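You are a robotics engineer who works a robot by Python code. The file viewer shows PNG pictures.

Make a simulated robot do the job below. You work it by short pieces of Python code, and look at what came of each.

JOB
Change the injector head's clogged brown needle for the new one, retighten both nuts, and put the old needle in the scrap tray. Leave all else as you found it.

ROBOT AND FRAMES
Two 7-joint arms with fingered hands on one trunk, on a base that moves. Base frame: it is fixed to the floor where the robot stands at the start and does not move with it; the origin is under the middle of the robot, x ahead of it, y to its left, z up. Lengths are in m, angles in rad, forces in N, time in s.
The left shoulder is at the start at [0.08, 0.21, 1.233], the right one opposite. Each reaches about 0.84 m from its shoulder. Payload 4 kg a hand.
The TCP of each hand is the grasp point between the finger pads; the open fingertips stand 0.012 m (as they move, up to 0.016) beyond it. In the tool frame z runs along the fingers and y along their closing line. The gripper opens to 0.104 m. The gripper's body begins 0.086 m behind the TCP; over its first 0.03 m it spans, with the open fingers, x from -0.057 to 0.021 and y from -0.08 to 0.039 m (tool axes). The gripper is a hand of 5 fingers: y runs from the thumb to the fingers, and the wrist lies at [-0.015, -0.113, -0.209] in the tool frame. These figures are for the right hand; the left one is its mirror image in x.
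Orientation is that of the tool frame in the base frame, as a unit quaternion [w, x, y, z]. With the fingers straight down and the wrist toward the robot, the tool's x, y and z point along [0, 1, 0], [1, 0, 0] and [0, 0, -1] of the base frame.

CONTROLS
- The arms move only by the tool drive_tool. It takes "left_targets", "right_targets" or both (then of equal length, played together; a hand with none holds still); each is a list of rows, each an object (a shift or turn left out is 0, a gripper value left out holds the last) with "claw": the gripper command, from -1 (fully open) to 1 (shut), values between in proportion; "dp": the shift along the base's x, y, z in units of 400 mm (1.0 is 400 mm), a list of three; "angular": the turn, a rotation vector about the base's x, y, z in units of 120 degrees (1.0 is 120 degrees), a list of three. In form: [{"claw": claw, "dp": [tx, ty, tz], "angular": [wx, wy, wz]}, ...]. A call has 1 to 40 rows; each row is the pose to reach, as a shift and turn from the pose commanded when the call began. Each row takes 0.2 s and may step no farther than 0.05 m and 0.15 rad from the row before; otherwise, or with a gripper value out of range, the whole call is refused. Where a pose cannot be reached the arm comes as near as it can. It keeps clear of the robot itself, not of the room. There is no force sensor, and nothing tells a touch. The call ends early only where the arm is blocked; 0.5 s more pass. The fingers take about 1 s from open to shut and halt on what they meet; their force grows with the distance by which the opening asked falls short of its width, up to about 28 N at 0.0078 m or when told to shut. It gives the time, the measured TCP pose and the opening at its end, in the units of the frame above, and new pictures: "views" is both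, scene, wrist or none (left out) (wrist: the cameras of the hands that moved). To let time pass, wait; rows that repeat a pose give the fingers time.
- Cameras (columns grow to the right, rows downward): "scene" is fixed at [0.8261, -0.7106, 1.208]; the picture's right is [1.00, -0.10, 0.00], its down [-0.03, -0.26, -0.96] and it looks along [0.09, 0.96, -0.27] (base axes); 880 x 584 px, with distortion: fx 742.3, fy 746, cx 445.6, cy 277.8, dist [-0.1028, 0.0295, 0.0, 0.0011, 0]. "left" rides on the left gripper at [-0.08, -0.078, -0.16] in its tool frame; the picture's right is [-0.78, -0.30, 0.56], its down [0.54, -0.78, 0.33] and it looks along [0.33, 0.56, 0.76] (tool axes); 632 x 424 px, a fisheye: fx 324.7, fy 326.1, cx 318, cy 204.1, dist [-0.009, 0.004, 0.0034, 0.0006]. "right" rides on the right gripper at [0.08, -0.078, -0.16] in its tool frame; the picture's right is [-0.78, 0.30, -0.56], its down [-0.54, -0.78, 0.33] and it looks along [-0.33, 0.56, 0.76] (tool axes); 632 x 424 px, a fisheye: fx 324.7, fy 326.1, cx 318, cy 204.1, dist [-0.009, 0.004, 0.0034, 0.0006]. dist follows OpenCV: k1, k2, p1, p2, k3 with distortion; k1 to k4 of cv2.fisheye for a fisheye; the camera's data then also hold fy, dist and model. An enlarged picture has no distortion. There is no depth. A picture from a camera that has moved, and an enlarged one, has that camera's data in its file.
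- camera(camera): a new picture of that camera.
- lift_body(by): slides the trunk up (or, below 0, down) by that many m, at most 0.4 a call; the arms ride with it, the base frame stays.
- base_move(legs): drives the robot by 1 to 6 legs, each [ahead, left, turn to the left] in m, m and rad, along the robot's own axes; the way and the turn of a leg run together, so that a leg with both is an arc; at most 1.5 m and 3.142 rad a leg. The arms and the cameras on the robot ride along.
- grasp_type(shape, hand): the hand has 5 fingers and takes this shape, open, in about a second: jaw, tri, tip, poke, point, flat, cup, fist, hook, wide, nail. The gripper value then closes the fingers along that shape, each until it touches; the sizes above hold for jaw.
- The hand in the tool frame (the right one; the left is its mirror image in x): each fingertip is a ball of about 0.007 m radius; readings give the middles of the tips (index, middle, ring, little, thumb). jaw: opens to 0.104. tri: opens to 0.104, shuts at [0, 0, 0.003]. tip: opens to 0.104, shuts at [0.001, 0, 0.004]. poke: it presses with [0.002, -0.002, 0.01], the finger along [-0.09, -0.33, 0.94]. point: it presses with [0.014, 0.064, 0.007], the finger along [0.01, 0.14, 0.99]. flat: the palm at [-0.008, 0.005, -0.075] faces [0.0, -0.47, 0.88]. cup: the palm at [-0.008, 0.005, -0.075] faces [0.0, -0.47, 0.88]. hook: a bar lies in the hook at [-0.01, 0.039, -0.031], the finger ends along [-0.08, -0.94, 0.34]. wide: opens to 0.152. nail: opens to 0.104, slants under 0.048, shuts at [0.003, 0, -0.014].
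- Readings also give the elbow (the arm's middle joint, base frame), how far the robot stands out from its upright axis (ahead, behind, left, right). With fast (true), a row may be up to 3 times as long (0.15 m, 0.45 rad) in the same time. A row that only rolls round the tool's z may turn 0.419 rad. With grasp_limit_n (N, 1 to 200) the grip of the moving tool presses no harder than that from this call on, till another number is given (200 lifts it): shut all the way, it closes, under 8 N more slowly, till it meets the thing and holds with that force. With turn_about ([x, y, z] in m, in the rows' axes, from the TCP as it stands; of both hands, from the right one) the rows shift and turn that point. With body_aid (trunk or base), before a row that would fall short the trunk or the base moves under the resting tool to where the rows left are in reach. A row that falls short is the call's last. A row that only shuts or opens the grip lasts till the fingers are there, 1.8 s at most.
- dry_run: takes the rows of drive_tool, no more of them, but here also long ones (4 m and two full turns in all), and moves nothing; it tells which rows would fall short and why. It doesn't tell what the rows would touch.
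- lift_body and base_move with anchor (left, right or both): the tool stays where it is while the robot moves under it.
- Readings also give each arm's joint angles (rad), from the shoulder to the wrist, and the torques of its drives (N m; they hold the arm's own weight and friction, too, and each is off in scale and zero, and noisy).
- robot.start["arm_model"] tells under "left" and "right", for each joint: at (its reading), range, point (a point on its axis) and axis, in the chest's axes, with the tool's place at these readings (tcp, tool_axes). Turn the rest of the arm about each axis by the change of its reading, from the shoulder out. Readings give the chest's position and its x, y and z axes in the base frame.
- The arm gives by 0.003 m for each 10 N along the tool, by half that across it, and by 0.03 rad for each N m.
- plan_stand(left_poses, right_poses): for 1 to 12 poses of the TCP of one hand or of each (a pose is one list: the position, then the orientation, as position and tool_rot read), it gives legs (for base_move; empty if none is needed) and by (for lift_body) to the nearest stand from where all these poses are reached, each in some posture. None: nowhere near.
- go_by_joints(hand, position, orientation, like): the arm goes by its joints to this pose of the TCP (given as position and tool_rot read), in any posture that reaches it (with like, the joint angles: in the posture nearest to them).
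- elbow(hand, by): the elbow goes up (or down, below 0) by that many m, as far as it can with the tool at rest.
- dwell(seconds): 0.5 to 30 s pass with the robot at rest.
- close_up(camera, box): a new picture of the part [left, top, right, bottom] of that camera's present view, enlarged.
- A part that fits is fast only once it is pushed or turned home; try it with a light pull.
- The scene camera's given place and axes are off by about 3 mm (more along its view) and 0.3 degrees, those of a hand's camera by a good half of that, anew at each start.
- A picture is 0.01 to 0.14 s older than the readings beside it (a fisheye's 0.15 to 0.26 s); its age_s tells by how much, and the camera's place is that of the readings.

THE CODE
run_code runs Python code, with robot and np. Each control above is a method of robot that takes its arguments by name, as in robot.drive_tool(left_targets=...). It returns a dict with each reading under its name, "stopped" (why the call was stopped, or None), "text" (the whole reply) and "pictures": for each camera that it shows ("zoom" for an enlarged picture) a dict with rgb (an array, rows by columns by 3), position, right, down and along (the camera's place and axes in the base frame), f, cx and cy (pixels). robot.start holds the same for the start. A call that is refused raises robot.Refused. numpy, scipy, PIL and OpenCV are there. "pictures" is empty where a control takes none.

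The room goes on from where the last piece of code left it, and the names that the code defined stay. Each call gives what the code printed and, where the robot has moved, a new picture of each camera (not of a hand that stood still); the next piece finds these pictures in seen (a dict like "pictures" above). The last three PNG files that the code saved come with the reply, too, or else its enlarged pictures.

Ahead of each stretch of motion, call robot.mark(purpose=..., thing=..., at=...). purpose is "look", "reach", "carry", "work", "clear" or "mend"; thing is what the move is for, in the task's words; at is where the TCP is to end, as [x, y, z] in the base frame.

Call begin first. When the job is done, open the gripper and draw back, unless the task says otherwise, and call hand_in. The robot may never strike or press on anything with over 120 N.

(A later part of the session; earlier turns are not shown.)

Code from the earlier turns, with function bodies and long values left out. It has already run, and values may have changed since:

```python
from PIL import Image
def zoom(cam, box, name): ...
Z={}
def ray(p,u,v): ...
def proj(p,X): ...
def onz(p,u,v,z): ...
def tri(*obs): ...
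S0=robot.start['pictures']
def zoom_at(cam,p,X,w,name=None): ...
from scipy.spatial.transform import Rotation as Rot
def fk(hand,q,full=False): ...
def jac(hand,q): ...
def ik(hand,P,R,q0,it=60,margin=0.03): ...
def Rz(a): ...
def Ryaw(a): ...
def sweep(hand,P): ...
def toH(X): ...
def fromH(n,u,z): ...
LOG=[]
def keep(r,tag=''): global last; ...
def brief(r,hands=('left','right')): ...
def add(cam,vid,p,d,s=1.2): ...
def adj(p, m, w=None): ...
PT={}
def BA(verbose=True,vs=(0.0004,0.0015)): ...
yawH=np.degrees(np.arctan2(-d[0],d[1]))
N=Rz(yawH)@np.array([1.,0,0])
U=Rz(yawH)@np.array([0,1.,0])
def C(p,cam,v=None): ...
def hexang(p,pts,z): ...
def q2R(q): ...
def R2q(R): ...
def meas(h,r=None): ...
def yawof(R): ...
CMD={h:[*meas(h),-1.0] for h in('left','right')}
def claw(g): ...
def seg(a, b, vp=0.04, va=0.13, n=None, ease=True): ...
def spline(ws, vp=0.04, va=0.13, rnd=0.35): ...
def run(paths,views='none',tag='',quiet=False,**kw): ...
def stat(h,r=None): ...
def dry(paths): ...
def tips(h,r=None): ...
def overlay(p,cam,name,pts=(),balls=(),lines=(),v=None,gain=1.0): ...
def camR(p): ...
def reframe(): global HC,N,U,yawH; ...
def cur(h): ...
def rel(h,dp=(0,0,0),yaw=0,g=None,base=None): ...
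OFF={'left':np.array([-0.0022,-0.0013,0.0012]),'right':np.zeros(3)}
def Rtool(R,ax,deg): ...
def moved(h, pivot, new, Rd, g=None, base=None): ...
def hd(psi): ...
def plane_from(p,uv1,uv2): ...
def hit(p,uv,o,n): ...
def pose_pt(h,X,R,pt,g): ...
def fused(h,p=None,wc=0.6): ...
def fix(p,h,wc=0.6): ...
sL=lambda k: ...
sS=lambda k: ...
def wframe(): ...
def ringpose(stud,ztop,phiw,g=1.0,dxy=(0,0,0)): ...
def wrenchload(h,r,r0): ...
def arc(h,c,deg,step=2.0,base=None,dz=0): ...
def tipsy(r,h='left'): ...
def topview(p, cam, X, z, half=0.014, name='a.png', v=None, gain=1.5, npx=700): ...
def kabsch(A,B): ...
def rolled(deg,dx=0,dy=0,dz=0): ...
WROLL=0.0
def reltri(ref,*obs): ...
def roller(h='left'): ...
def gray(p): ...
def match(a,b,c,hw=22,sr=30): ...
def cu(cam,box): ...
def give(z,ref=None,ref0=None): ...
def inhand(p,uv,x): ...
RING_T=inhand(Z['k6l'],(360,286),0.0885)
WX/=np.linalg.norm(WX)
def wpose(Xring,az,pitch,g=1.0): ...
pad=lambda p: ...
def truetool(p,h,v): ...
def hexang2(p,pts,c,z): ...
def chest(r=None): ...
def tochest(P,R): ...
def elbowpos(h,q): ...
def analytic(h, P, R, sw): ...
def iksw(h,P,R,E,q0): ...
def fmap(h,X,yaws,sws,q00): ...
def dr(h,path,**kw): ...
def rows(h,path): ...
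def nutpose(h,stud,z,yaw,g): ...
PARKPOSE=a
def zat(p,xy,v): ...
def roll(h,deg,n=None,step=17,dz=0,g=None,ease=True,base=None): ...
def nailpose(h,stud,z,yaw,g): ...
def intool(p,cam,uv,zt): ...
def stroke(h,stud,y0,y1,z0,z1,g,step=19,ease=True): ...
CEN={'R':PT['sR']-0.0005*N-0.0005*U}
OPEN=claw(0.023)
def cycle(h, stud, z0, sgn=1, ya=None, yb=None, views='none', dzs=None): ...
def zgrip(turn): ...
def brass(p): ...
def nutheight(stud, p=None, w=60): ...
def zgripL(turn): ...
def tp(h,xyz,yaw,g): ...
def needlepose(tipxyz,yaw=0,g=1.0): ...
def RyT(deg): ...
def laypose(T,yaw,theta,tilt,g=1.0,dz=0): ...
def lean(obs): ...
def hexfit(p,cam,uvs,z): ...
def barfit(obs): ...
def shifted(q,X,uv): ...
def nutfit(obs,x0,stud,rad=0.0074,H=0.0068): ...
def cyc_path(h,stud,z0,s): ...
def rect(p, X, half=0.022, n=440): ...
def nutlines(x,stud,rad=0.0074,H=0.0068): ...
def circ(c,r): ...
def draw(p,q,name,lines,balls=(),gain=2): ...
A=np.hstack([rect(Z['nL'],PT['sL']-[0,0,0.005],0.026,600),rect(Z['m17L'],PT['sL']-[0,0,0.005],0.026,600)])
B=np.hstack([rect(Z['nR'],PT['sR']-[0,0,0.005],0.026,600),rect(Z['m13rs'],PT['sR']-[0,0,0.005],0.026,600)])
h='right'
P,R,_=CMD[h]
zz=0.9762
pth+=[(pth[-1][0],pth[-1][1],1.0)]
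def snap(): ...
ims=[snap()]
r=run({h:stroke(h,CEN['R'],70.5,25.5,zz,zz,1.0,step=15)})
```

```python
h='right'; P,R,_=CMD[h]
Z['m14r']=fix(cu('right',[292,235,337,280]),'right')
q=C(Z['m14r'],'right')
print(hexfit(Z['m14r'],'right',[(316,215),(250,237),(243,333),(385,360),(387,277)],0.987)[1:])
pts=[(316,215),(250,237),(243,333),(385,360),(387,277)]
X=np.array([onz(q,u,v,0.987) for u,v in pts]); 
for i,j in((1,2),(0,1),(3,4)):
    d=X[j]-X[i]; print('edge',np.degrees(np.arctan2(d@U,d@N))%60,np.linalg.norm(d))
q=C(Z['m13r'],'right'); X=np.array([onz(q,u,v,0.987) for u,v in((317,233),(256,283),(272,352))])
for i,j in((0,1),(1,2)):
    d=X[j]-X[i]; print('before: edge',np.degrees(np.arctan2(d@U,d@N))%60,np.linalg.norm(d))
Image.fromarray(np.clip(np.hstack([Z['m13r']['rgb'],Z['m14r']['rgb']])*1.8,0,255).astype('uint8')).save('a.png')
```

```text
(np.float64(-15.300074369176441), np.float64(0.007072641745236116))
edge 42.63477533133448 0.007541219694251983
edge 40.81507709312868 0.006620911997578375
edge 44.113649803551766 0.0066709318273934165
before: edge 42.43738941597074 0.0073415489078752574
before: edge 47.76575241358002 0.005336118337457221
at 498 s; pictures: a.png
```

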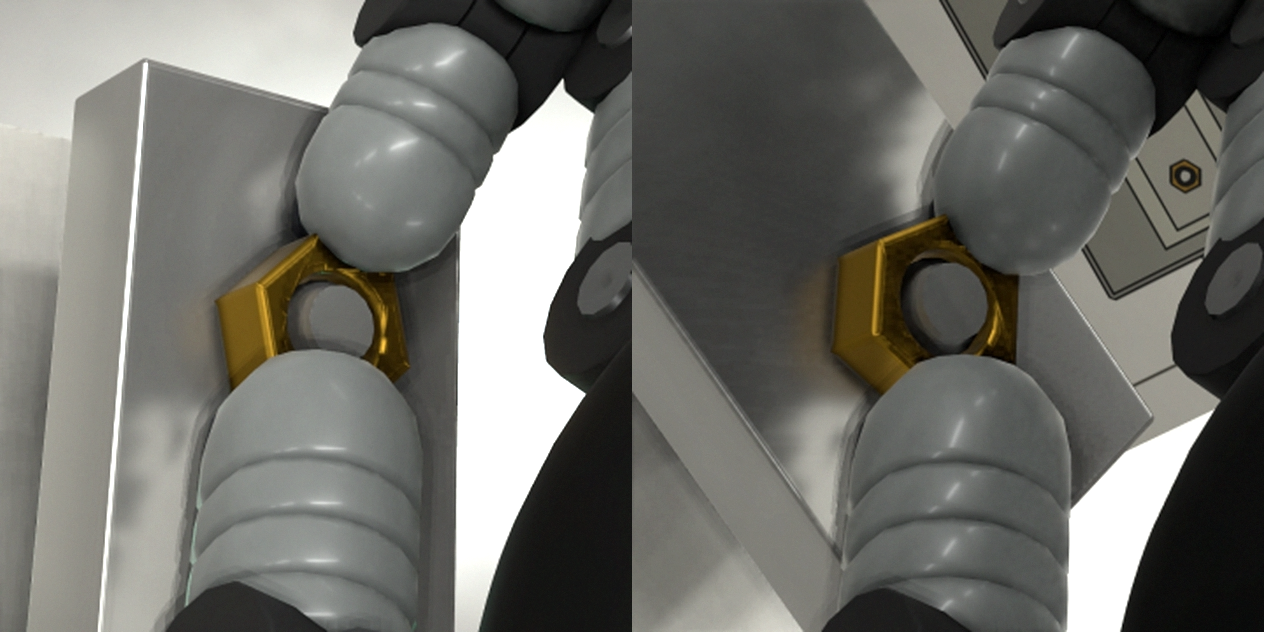

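```python
h='right'; P,R,_=CMD[h]
rest=fromH(-0.11,-0.37,1.08)
robot.mark(purpose='clear',thing='right clamp nut',at=[float(v) for v in rest])
r=run({h:[(P,R,OPEN)]},quiet=True)
pth=spline([cur(h),rel(h,(0,0,0.04)),tp(h,rest,30,-1)],vp=0.04,rnd=0.45)
print(len(pth),dr(h,pth))
r=run({h:pth})
robot.mark(purpose='reach',thing='wrench',at=[float(v) for v in PARKPOSE[0]+OFF['left']])
r=keep(robot.grasp_type(shape='tri',hand='left')); CMD['left'][2]=-1
print(RING_T,WX,WROLL)
Z['m18L']=zoom_at('scene',S0['scene'],PT['sL'],70); Z['m18R']=zoom_at('scene',S0['scene'],PT['sR'],70)
A=np.hstack([rect(Z['nL'],PT['sL']-[0,0,0.005],0.026,600),rect(Z['m18L'],PT['sL']-[0,0,0.005],0.026,600)])
B=np.hstack([rect(Z['nR'],PT['sR']-[0,0,0.005],0.026,600),rect(Z['m18R'],PT['sR']-[0,0,0.005],0.026,600)])
Image.fromarray(np.clip(np.vstack([A[150:500],B[150:550]])*1.5,0,255).astype('uint8')).save('b.png')
Z['w20s']=zoom('scene',[275,280,425,380],'a.png')
Z['w20l']=fix(zoom('left',[230,160,470,400],'c.png'),'left')
```

```text
11 every row is in reach
t502.6 right H [-0.1095 -0.3709  1.0799] yawH 30.0 err mm [-1.  -1.5  0.1] deg [ 0.14 -0.29 -0.01] gap 0.095
[ 0.0885 -0.0023 -0.0011] [ 0.9999 -0.0143  0.0011] 0.0
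at 506 s; pictures: scene, right, left, b.png, a.png, c.png
```

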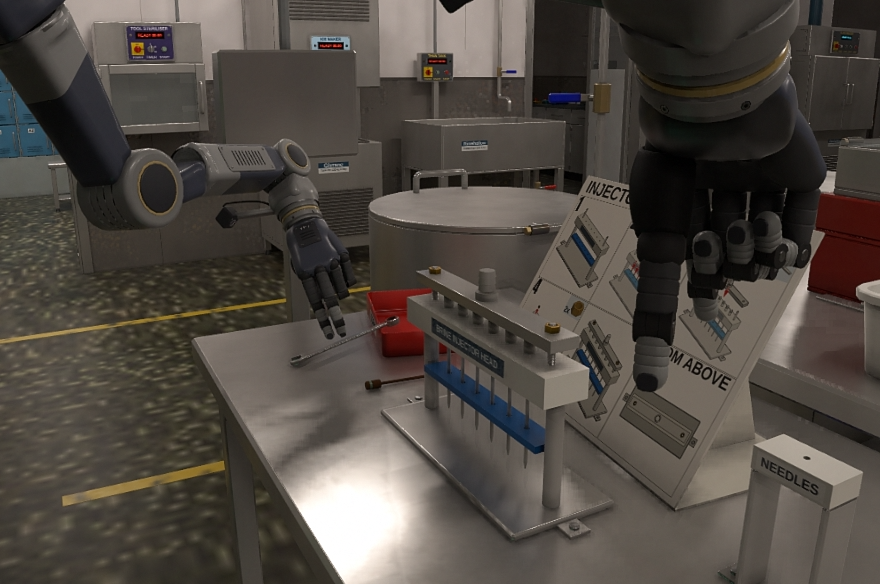

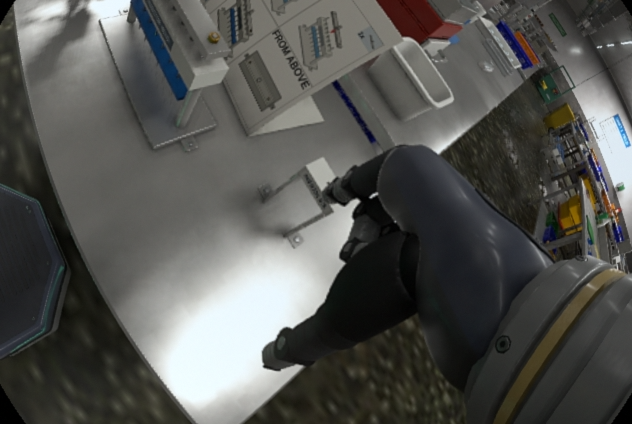

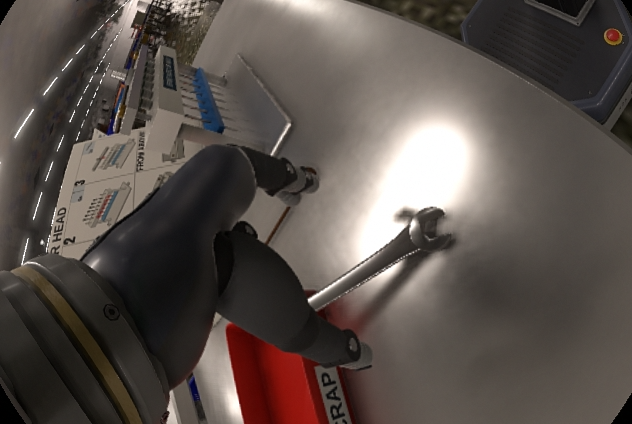

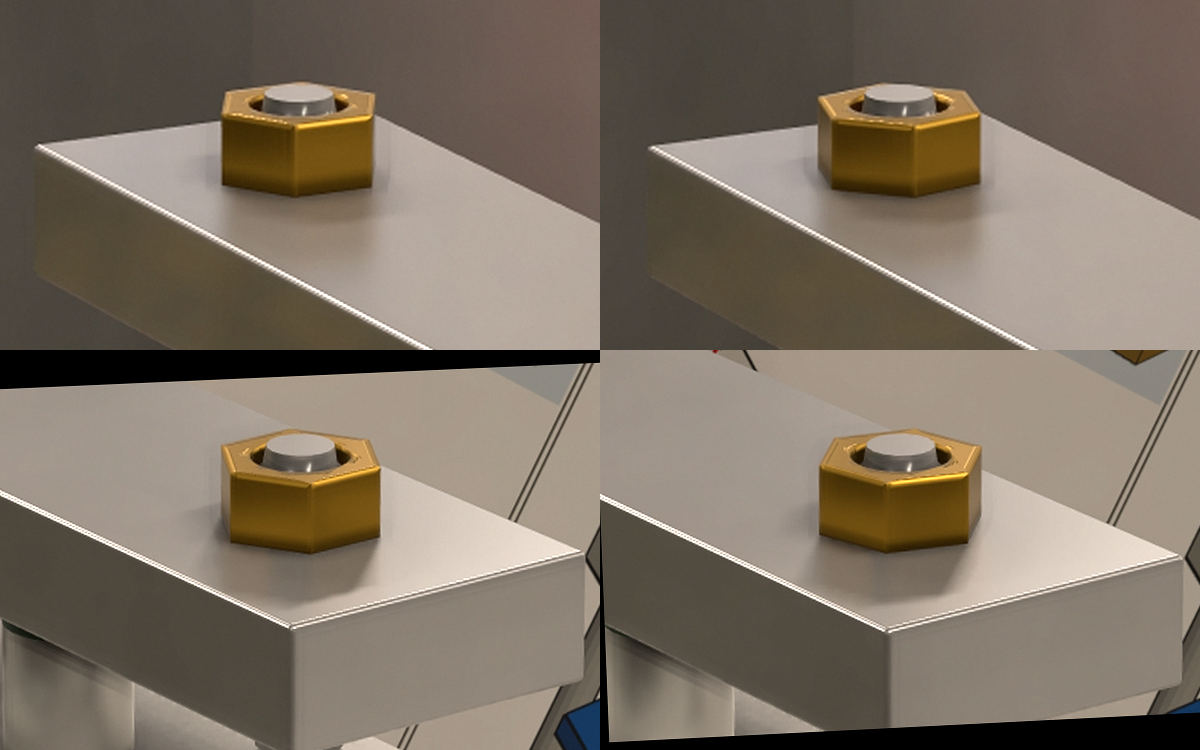

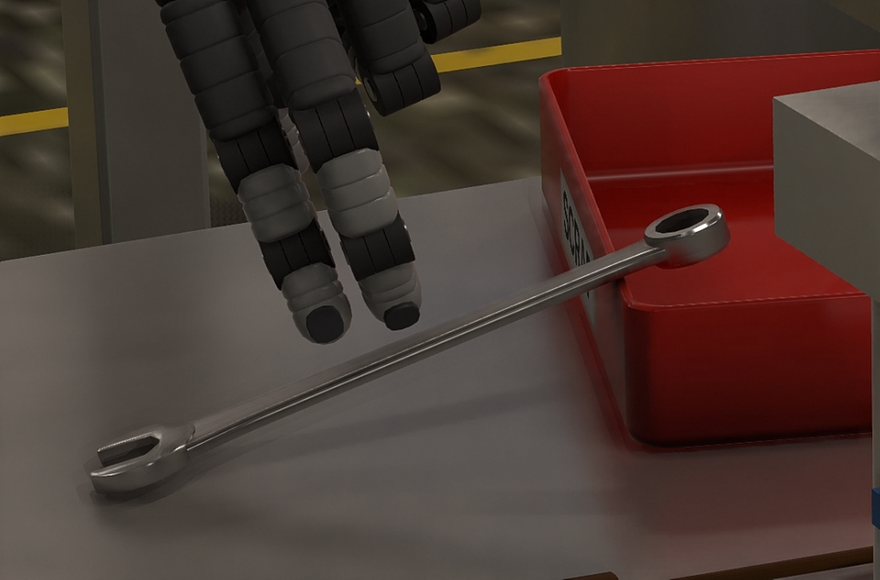

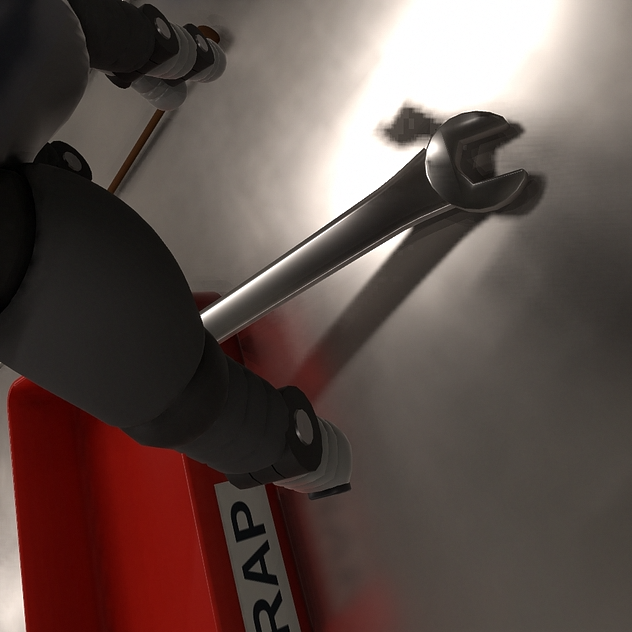

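```python
Pp,Rp,_=PARKPOSE; Pt=Pp+OFF['left']
ringP=Pt+Rp@RING_T
old=[rr for tag,rr in LOG if abs(rr.get('time',0)-288.3)<0.05][0]['pictures']['left']
old2=[rr for tag,rr in LOG if abs(rr.get('time',0)-339.9)<0.05][0]['pictures']['left']
Image.fromarray(old['rgb'][375:424,440:500]).resize((960,784),Image.BICUBIC).save('c.png')
qs=C(Z['w20s'],'scene'); ql=C(Z['w20l'],'left')
print('ring',tri((qs,684,220),(C(old,'left'),462.5,404.5),(C(old2,'left'),412.5,91.5)),ringP)
Z['w21s']=zoom('scene',[283,340,333,373],'a.png')
Z['w21l']=fix(zoom('left',[395,195,465,265],'b.png'),'left')
```

```text
ring (array([0.8546, 0.3451, 0.853 ]), [0.001, 0.0014, 0.0013]) [0.8546 0.3425 0.8543]
at 508 s; pictures: c.png, a.png, b.png
```

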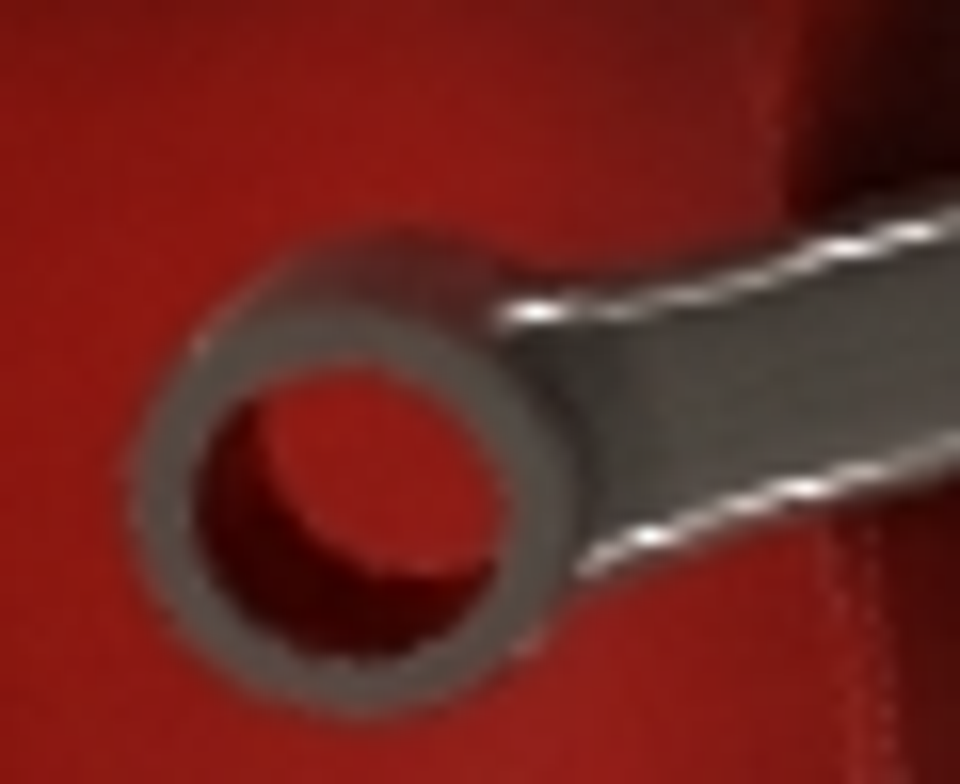

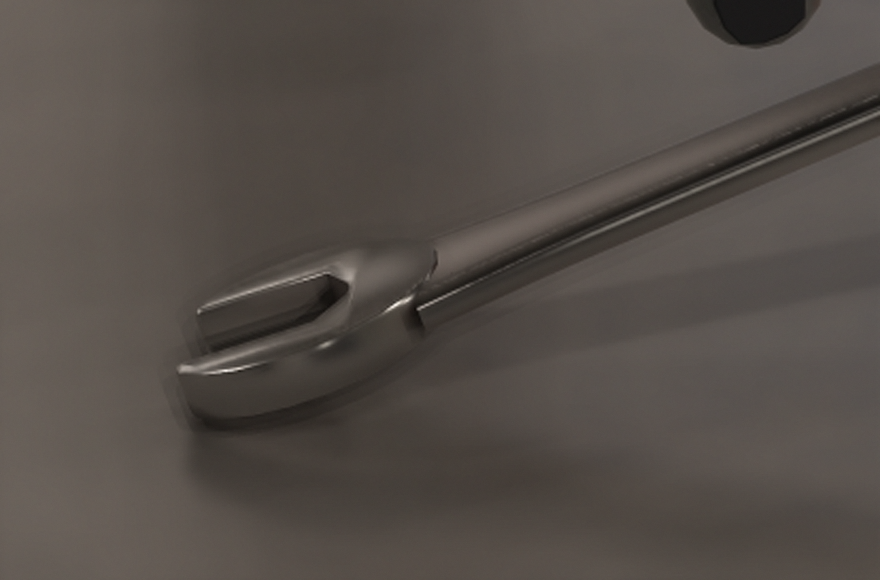

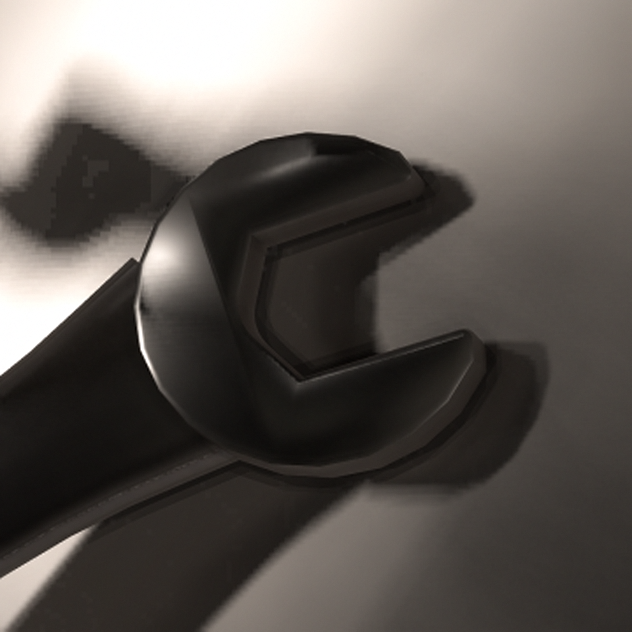

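```python
qs2=C(Z['w21s'],'scene'); ql2=C(Z['w21l'],'left'); Pf,Rf=Z['w21l']['tool']
F={}
for k,a,b in(('tipF',(197,312),(468,332)),('thrF',(329,274),(299,379)),('tipN',(178,369),(408,170)),('hN',(417,307),(134,259))):
    X,e=tri((qs2,*a),(ql2,*b)); F[k]=X; print(k,X,e,'tool',np.round(Rf.T@(X-Pf)*1000,1))
ring=tri((qs,684,220),(C(old,'left'),461.8,406.3),(C(old2,'left'),412.5,91.5))[0]; print('ring',ring,'tool',np.round(Rf.T@(ring-Pf)*1000,1))
# handle edges in the left picture on the plane tool z = zt
for zt in(0.0405,0.0415,0.0425):
    e=[intool(Z['w20l'],'left',uv,zt) for uv in((330,225),(205,313),(222,339),(345,259))]; print(zt,np.round(np.array(e)*1000,1).tolist())
T=tips('left'); overlay(Z['w20s'],'scene','a.png',balls=[(T[0],0.007),(T[1],0.007)],pts=[ring,Pf+Rf@[0,0,0.04],Pf+Rf@[0,0,0.0433]],gain=1.5)
print(toH(Pf),toH(CMD['left'][0]+OFF['left']))
```

```text
tipF [0.7042 0.3205 0.8058] [0.0003, 0.0003] tool [-71.1 -10.2  40.9]
thrF [0.7177 0.3197 0.8097] [0.0002, 0.0002] tool [-57.4  -6.8  41. ]
tipN [0.7038 0.3056 0.8056] [0.0003, 0.0003] tool [-74.3   4.3  40.1]
hN [0.7278 0.3042 0.8117] [0.0002, 0.0002] tool [-50.2  10.4  41. ]
ring [0.8546 0.3458 0.853 ] tool [88.5 -5.8 40.2]
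0.0405 [[-12.3, 3.9, 40.5], [41.4, -1.1, 40.5], [38.0, -11.8, 40.5], [-12.3, -8.2, 40.5]]
0.0415 [[-12.0, 4.3, 41.5], [42.0, -0.7, 41.5], [38.6, -11.4, 41.5], [-12.0, -7.8, 41.5]]
0.0425 [[-11.6, 4.7, 42.5], [42.6, -0.3, 42.5], [39.2, -11.1, 42.5], [-11.7, -7.5, 42.5]]
[-0.052   0.3528  0.8656] [-0.0522  0.3532  0.8655]
at 508 s; pictures: a.png
```

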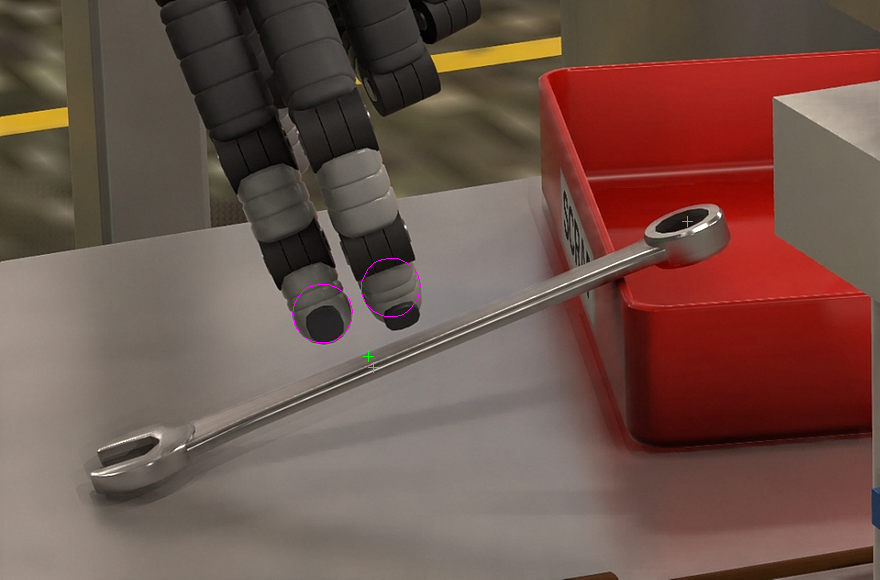

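```python
h='left'; P,R,_=CMD[h]
Rg=R@Rot.from_rotvec([0,0,np.radians(-3.3)]).as_matrix()
g=claw(0.028)
G=(P+R@np.array([0.0,-0.0016,0.0402]),Rg,g)
pth=seg(cur(h),G,n=7); pth=[(p[0],p[1],gg) for p,gg in zip(pth,[-0.55,-0.1,0.3,g,g,g,g])]
r=run({h:pth},views='wrist'); print(tipsy(r,h))
Z['w22l']=fix(zoom('left',[230,190,420,380],'a.png'),'left')
Z['w22s']=zoom('scene',[300,305,380,358],'b.png')
```

```text
t511.9 left H [-0.0406  0.3541  0.8258] yawH -98.3 err mm [-3.3  0.2 -0. ] deg [-0.13 -0.04 -0.09] gap 0.0306
[[-8.2, 19.7, 3.0], [9.2, 21.1, 3.3], [0.8, -20.0, 2.5]]
at 512 s; pictures: scene, left, a.png, b.png
```

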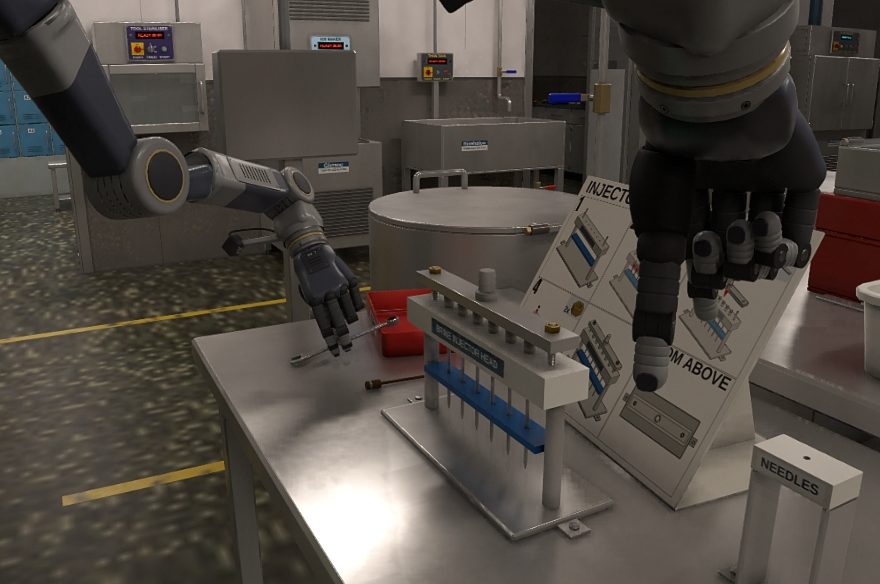

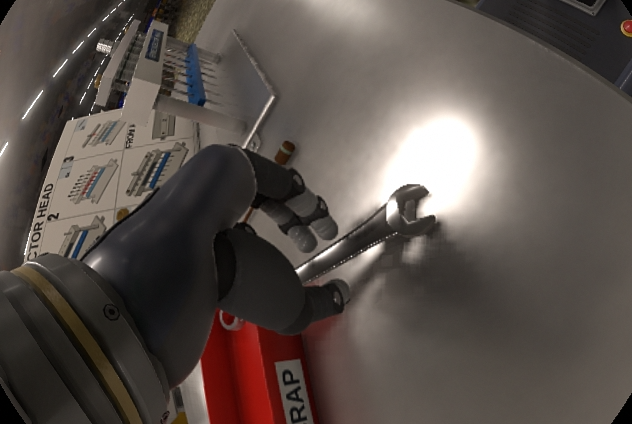

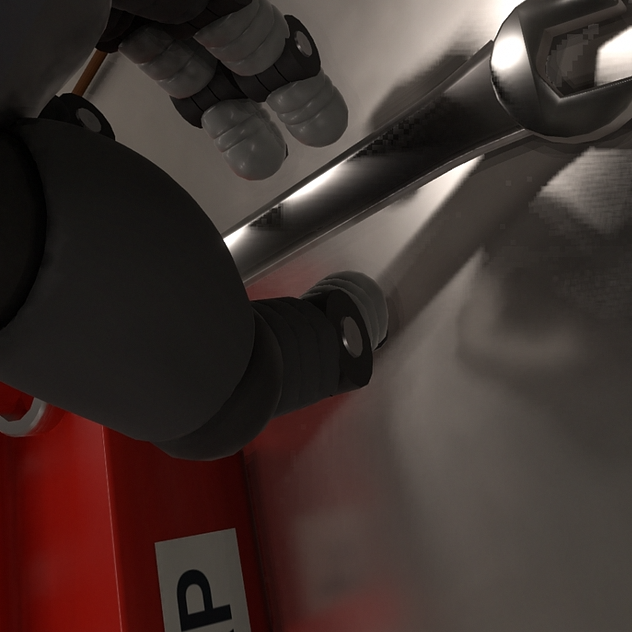

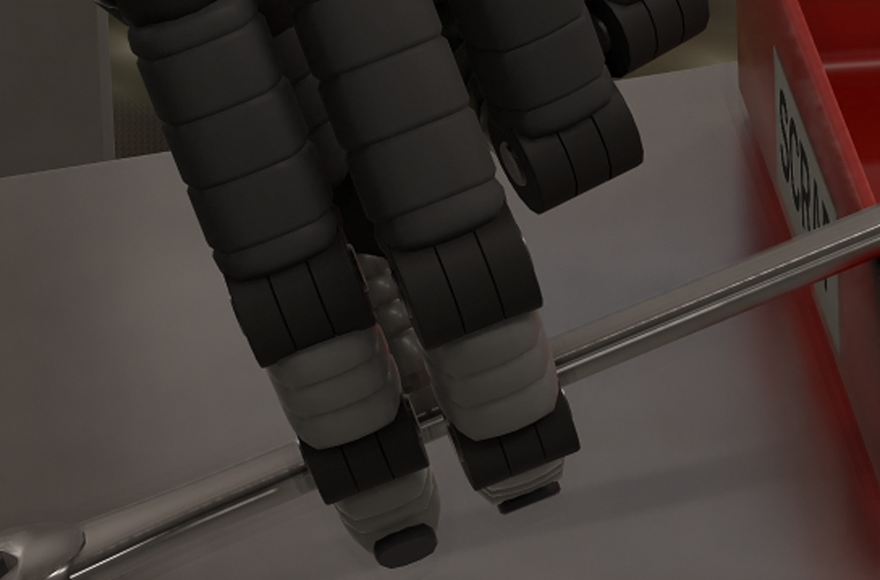

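```python
ql=C(Z['w22l'],'left'); Pf,Rf=Z['w22l']['tool']
for k,a,b in(('thrF',(329,274),(560,97)),('hN',(417,307),(492,42))):
    X,e=tri((qs2,*a),(ql,*b)); print(k,X,F[k],e,'tool',np.round(Rf.T@(X-Pf)*1000,1))
print('ring tool',np.round(Rf.T@(ring-Pf)*1000,1))
for zt in(0.0,0.001,0.002):
    e=[intool(Z['w22l'],'left',uv,zt) for uv in((370,135),(226,235))]+[intool(Z['w22l'],'left',uv,zt+0.0044) for uv in((248,285),(420,186))]; print(zt,np.round(np.array(e)*1000,1).tolist())
T=[Pf+Rf@np.array(t) for t in([-0.0085,0.0205,0.0038],[0.009,0.0205,0.0038])]
overlay(Z['w22s'],'scene','a.png',balls=[(T[0],0.007),(T[1],0.007)],lines=[[Pf+Rf@[-0.045,0.0055,0.0033],Pf+Rf@[0.06,0.0045,0.0033]]],gain=1.7)
Z['w22r']=fix(zoom('left',[200,290,260,350],'b.png'),'left')
```

```text
thrF [0.7179 0.3186 0.8102] [0.7177 0.3197 0.8097] [0.0003, 0.0003] tool [-56.5  -6.6  -0.2]
hN [0.728  0.3034 0.8121] [0.7278 0.3042 0.8117] [0.0003, 0.0003] tool [-50.2  10.6   0. ]
ring tool [89.1  1.5 -0.1]
0.0 [[-19.2, 7.5, 0.0], [20.4, 5.5, 0.0], [21.4, -5.2, 4.4], [-23.1, -5.6, 4.4]]
0.001 [[-18.8, 8.1, 1.0], [21.0, 6.0, 1.0], [22.0, -4.7, 5.4], [-22.8, -5.2, 5.4]]
0.002 [[-18.4, 8.6, 2.0], [21.6, 6.5, 2.0], [22.6, -4.3, 6.4], [-22.5, -4.7, 6.4]]
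at 514 s; pictures: a.png, b.png
```

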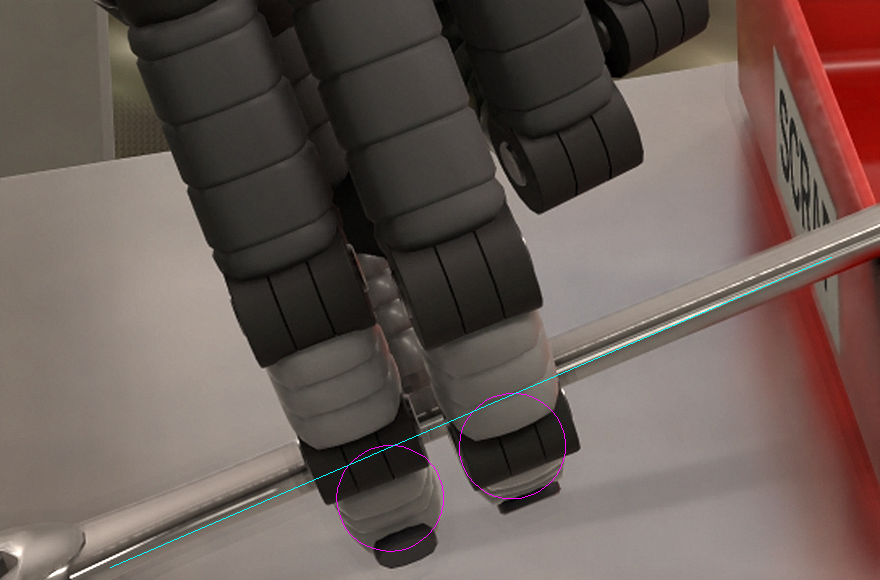

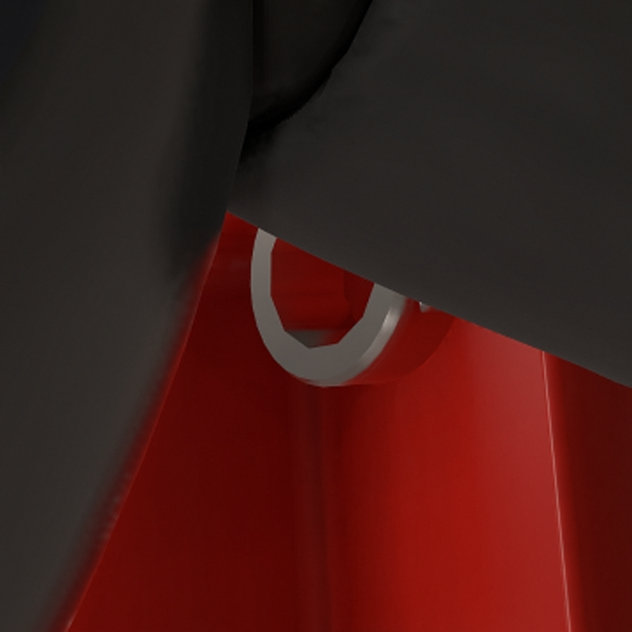

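```python
h='left'; P,R,_=CMD[h]
a=(P+R@np.array([0,0.0008,-0.0006]),R,CMD[h][2])
r=run({h:[a,(a[0],a[1],1.0)]},grasp_limit_n=11); print(tipsy(r,h))
Z['w23l']=fix(cu('left',[200,170,450,420]),'left')
robot.mark(purpose='carry',thing='wrench (to the left nut)',at=[float(v) for v in fromH(-0.06,0.18,1.0)])
r=run({h:[rel(h,(0,0,z)) for z in(0.003,0.009,0.017,0.025)]},views='wrist'); print(tipsy(r,h))
Z['w24l']=fix(cu('left',[200,170,450,420]),'left')
Image.fromarray(np.hstack([Z['w23l']['rgb'],Z['w24l']['rgb']])).save('a.png')
Z['w24r']=fix(zoom('left',[200,290,260,350],'b.png'),'left')
Z['w24s']=zoom('scene',[275,265,425,365],'c.png')
```

```text
t518.1 left H [-0.041   0.3522  0.825 ] yawH -98.3 err mm [-3.  -0.8 -1.4] deg [-0.13 -0.04 -0.09] gap 0.0084
[[-9.0, 10.7, 3.7], [7.5, 10.2, 4.7], [0.3, -14.2, 2.3]]
t519.5 left H [-0.0405  0.3523  0.8526] yawH -98.3 err mm [-2.6 -0.6  1.2] deg [-0.13 -0.04 -0.09] gap 0.0083
[[-9.1, 8.7, 3.9], [9.3, 9.4, 3.7], [0.3, -14.2, 2.3]]
at 521 s; pictures: scene, left, a.png, b.png, c.png
```

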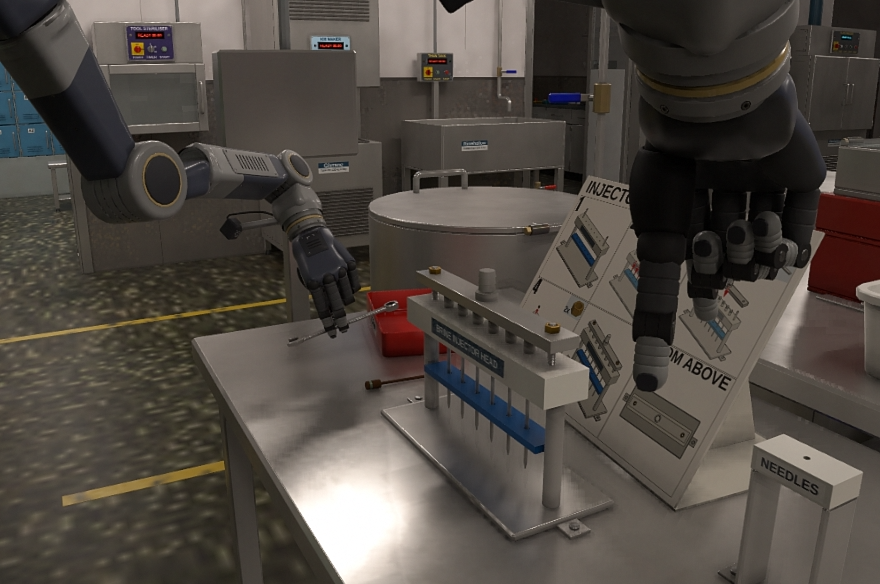

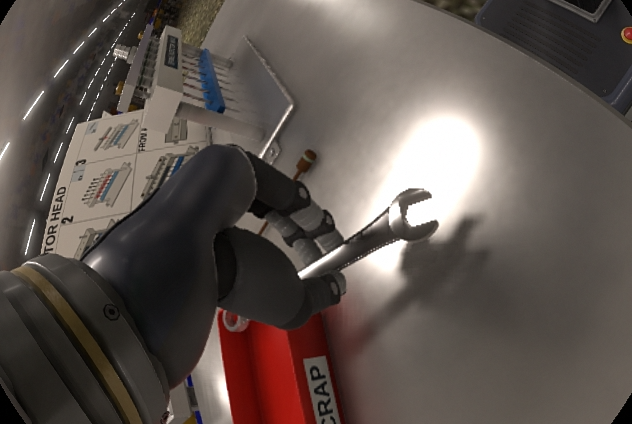

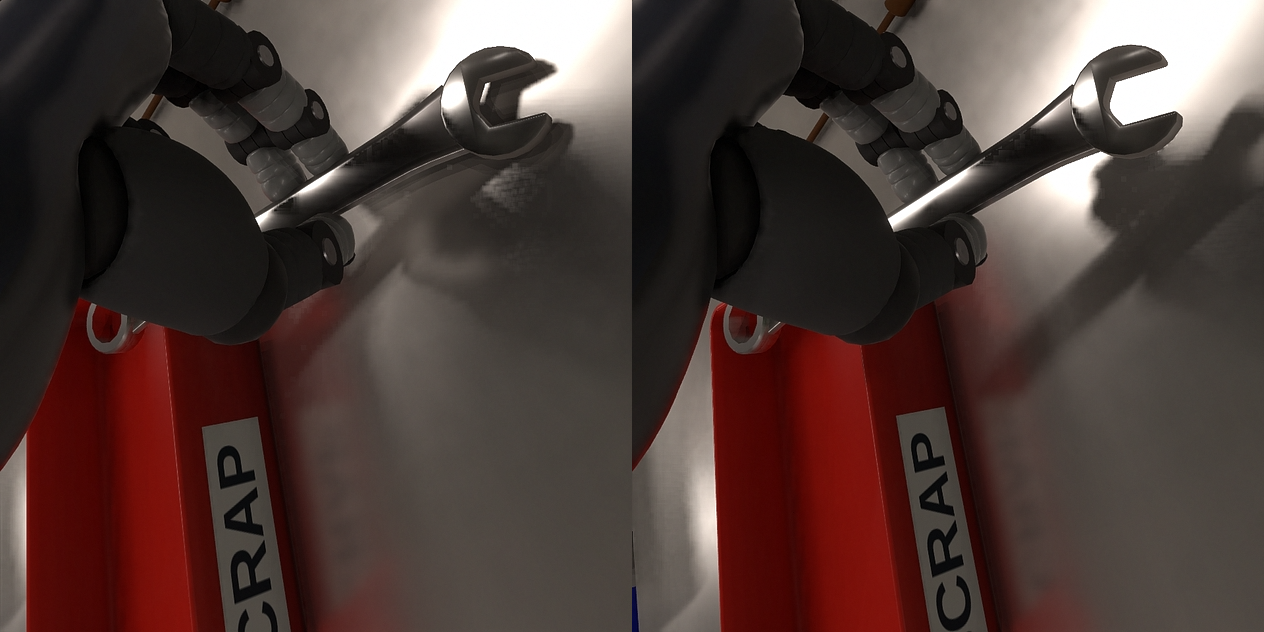

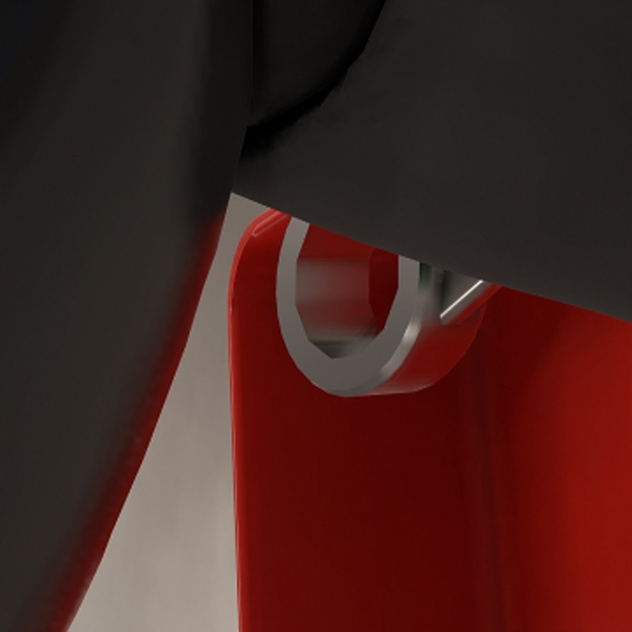

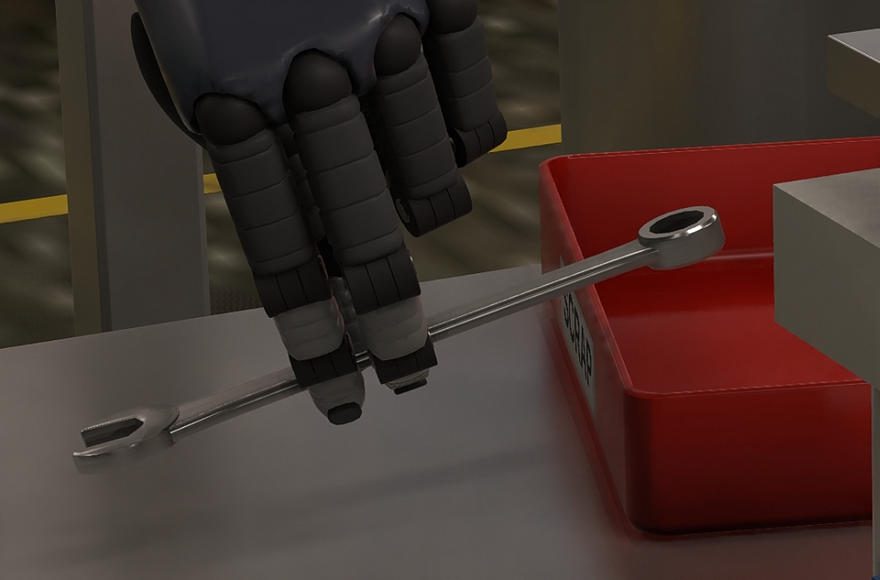

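```python
Pf,Rf=Z['w24l']['tool']; qs3=C(Z['w24s'],'scene'); qw=C(Z['w24l'],'left')
Xr,e=tri((qs3,677,221),(C(Z['w24r'],'left'),347,280)); print('ring',np.round(Rf.T@(Xr-Pf)*1000,1),e, np.round(inhand(Z['w24r'],(347,280),0.089)*1000,1))
Xt,e=tri((qs3,135,420),(qw,1121-632,125)); print('thrF',np.round(Rf.T@(Xt-Pf)*1000,1),e)
Xh,e=tri((qs3,171,431),(qw,1072-632,85)); print('hN',np.round(Rf.T@(Xh-Pf)*1000,1),e)
# nut corner angles from the scene close-ups (x of the vertical edges)
def edgeang(stud,xs,c=299.5,sc=600/52):
    d=(S0['scene']['position']-stud)*[1,1,0]; a0=np.degrees(np.arctan2(d@U,d@N))
    return [round((a0+np.degrees(np.arcsin(np.clip((x-c)/sc/7.45,-1,1))))%60,1) for x in xs]
print('orig L',edgeang(PT['sL'],[297]),'now L',edgeang(PT['sL'],[315,233]),'orig R',edgeang(PT['sR'],[313,231]),'now R',edgeang(PT['sR'],[288,368]))
prev=None
for tag,rr in LOG:
    t=rr.get('time',0)
    if 60<t<135 and rr.get('left_shape')=='tri':
        P,R=meas('left',rr)
        if P[2]>0.98: print(t,tag,'yaw %.1f'%(yawof(R)-yawH+180),toH(P),rr['left_finger_gap'],np.round(wrenchload('left',rr,prev),1) if prev else '',rr['left_joint torques'])
        prev=rr
```

```text
ring [87.3 -1.7  1.5] [0.0002, 0.0002] [89.  -0.9  2.8]
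thrF [-57.3 -10.7  -2. ] [0.0007, 0.0007]
hN [-51.    6.6  -2. ] [0.0005, 0.0005]
orig L [np.float64(0.7)] now L [np.float64(12.7), np.float64(11.7)] orig R [np.float64(1.8), np.float64(59.9)] now R [np.float64(45.1), np.float64(45.6)]
69.9  yaw 89.8 [-0.0977  0.1132  0.9984] 0.0106 [2.7 4.5 5.7] [-0.2, 7.33, 1.92, 4.38, 1.06, 0.61, -0.09]
71.0  yaw 89.9 [-0.0969  0.116   0.9904] 0.0106 [-0.4  0.2  0.9] [-0.57, 7.2, 1.58, 4.19, 0.96, 0.49, -0.05]
71.8  yaw 93.9 [-0.0989  0.1086  0.9888] 0.0106 [-0.3 -0.4  0.2] [-0.02, 6.75, 1.59, 4.26, 0.95, 0.47, -0.02]
72.6  yaw 96.9 [-0.0973  0.1055  0.9903] 0.0106 [ 0.3 -0.1 -1. ] [-0.23, 7.32, 1.71, 4.47, 0.99, 0.5, -0.08]
73.2  yaw 99.9 [-0.0978  0.0989  0.9898] 0.0106 [0.8 1.  0.9] [-0.96, 7.48, 1.67, 4.39, 0.83, 0.67, -0.03]
73.9  yaw 103.0 [-0.0962  0.0928  0.9889] 0.0106 [-1.1 -0.   0.8] [-0.36, 6.31, 1.22, 4.47, 0.94, 0.57, 0.0]
74.7  yaw 106.0 [-0.0949  0.0889  0.9899] 0.0096 [0.2 0.7 0.5] [-0.91, 6.12, 1.3, 4.58, 0.82, 0.63, -0.01]
75.3  yaw 108.5 [-0.0938  0.0834  0.9891] 0.0096 [ 0.9  0.2 -0.1] [-0.9, 6.91, 1.4, 4.3, 0.83, 0.76, -0.09]
77.4  yaw 144.8 [-0.0575  0.0356  0.9879] 0.0104 [2.7 0.1 0.1] [0.26, 6.74, 1.64, 4.88, -0.41, 1.02, -0.11]
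79.1  yaw 141.7 [-0.0617  0.0398  1.0118] 0.0051 [-1.4  0.9  0.9] [-0.57, 6.79, 1.29, 4.3, 0.11, 0.94, -0.05]
83.8  yaw 140.5 [-0.0567  0.0462  0.9891] 0.0082 [-0.1 -2.1 -2.3] [-0.07, 6.52, 1.39, 5.03, 0.31, 0.73, -0.05]
85.1  yaw 140.5 [-0.0583  0.0454  0.9934] 0.0084 [-0.5  1.8  0.5] [-1.26, 7.22, 1.12, 4.74, 0.32, 0.82, 0.02]
86.9  yaw 140.4 [-0.0575  0.046   0.9931] 0.0079 [ 1.  -0.   0.3] [-0.79, 7.18, 1.42, 4.79, 0.0, 0.89, -0.03]
89.8  yaw 88.5 [-0.0886 -0.1149  1.0042] 0.0084 [ 0.  -1.7 -6.1] [-0.92, 10.95, 2.65, 4.33, 0.74, 0.81, -0.07]
91.2  yaw 87.3 [-0.0888 -0.1159  0.989 ] 0.0085 [ 0.2 -0.4  0.5] [-0.45, 10.57, 2.47, 4.43, 0.61, 0.82, -0.09]
92.4  yaw 87.3 [-0.0885 -0.116   0.99  ] 0.0087 [ 0.4 -0.5 -1.5] [-0.49, 11.95, 2.59, 4.17, 0.59, 0.81, -0.06]
93.6  yaw 90.2 [-0.0869 -0.1206  0.9888] 0.0087 [ 0.5 -0.2  0.9] [0.27, 11.15, 2.75, 4.18, 0.51, 0.94, -0.1]
94.2  yaw 93.2 [-0.0879 -0.1232  0.9893] 0.0087 [0.7 0.5 0.1] [0.05, 11.33, 2.94, 4.43, 0.22, 1.06, -0.09]
94.8  yaw 95.9 [-0.0865 -0.1303  0.9894] 0.0087 [-0.6 -0.   0.4] [0.04, 10.9, 2.7, 4.42, 0.37, 1.0, -0.07]
95.5  yaw 99.2 [-0.0864 -0.1341  0.9903] 0.0085 [ 0.1  0.6 -0.4] [-0.63, 11.63, 2.88, 4.26, 0.34, 1.01, -0.04]
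96.2  yaw 102.3 [-0.0843 -0.1392  0.9886] 0.0085 [ 0.7 -0.4 -0.5] [-0.37, 12.14, 3.02, 4.26, 0.16, 1.01, -0.14]
96.8  yaw 105.3 [-0.0843 -0.1423  0.9887] 0.0085 [-0.7 -0.1  1. ] [-0.14, 10.92, 2.52, 4.66, 0.25, 1.01, -0.06]
98.7  yaw 143.1 [-0.0485 -0.1883  0.9896] 0.0084 [ 0.4  0.6 -1. ] [-0.8, 12.23, 2.34, 4.6, -0.4, 0.88, -0.02]
100.3  yaw 140.3 [-0.0526 -0.1853  0.9952] 0.0081 [ 0.6 -0.2  0.5] [-0.44, 11.67, 2.4, 4.62, -0.67, 0.76, -0.07]
101.2  yaw 140.3 [-0.0528 -0.1854  0.995 ] 0.0082 [ 0.1  0.1 -0.2] [-0.66, 12.09, 2.33, 4.41, -0.75, 0.7, -0.04]
at 521 s; pictures: none, as the robot has not moved
```

```python
RING_T=np.array([0.0878,-0.0015,0.0018]); WX=np.array([1,0,0.031]); WX/=np.linalg.norm(WX); WROLL=0.0
h='left'
w1=ringpose(fromH(0.03,0.30,1),0.99,88); w2=ringpose(fromH(0.005,0.16,1),1.025,99); w3=ringpose(PT['sL'],1.018,101.5); w4=ringpose(PT['sL'],1.003,101.5)
pth=spline([cur(h),w1,w2,w3,w4],vp=0.03,va=0.1,rnd=0.5)
print(len(pth),dr(h,pth)); print(np.round([np.r_[toH(p[0]+OFF[h]),toH(p[0]+OFF[h]+p[1]@RING_T)] for p in pth],3))
sp=ringpose(PT['sL'],0.9905,101.5)
print(robot.dry_run(left_targets=rows(h,pth+[sp]+arc(h,PT['sL'],-60,step=6,base=sp)))['text'])
```

```text
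15 every row is in reach
[[-0.041  0.35   0.858  0.043  0.34   0.882]
 [-0.044  0.343  0.878  0.041  0.334  0.898]
 [-0.047  0.333  0.904  0.039  0.326  0.92 ]
 [-0.051  0.323  0.932  0.036  0.317  0.943]
 [-0.054  0.313  0.958  0.034  0.309  0.965]
 [-0.058  0.299  0.982  0.03   0.297  0.984]
 [-0.062  0.277  0.994  0.026  0.278  0.995]
 [-0.066  0.248  1.001  0.022  0.253  1.002]
 [-0.07   0.221  1.007  0.018  0.228  1.008]
 [-0.074  0.192  1.013  0.013  0.202  1.014]
 [-0.078  0.165  1.019  0.008  0.178  1.02 ]
 [-0.082  0.136  1.021  0.004  0.152  1.022]
 [-0.084  0.111  1.016  0.002  0.129  1.017]
 [-0.086  0.097  1.007  0.     0.116  1.008]
 [-0.086  0.096  1.002  0.     0.115  1.003]]
every row is in reach
left fingertips at the last pose, as now bent (base frame): [[0.808, 0.155, 0.985], [0.824, 0.146, 0.986], [0.843, 0.153, 1.055], [0.854, 0.149, 1.061], [0.827, 0.171, 0.986]]
at 523 s; pictures: scene
```

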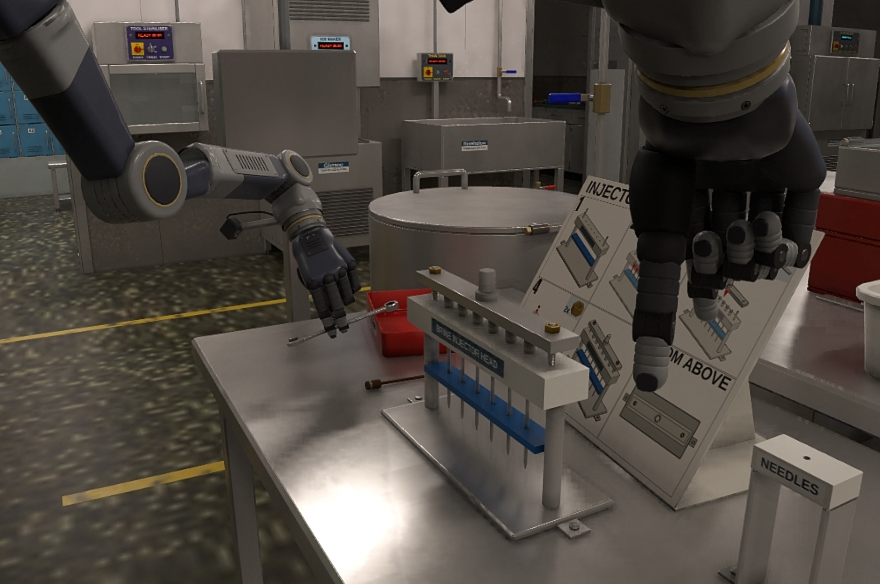

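```python
r=run({'left':pth},views='wrist'); print(tipsy(r,'left'),toH(r['left_elbow']),r['left_joint angles'])
Z['w25r']=fix(zoom('left',[195,290,255,350],'a.png'),'left')
Z['w25s']=zoom_at('scene',S0['scene'],PT['sL']+[0,0,0.004],60,'b.png')
Z['w25w']=zoom('scene',[300,220,470,332],'c.png')
```

```text
t528.4 left H [-0.0885  0.0965  1.0023] yawH -78.6 err mm [-5.1 -1.7  1.5] deg [-0.4   0.33 -0.09] gap 0.0002
[[-9.0, 0.1, 3.7], [8.8, 1.6, 2.9], [-0.4, -5.1, 1.6]] [-0.3547  0.2568  1.0579] [0.365, 0.408, -0.445, 1.679, 0.796, -1.731, -1.031]
at 530 s; pictures: scene, left, a.png, b.png, c.png
```

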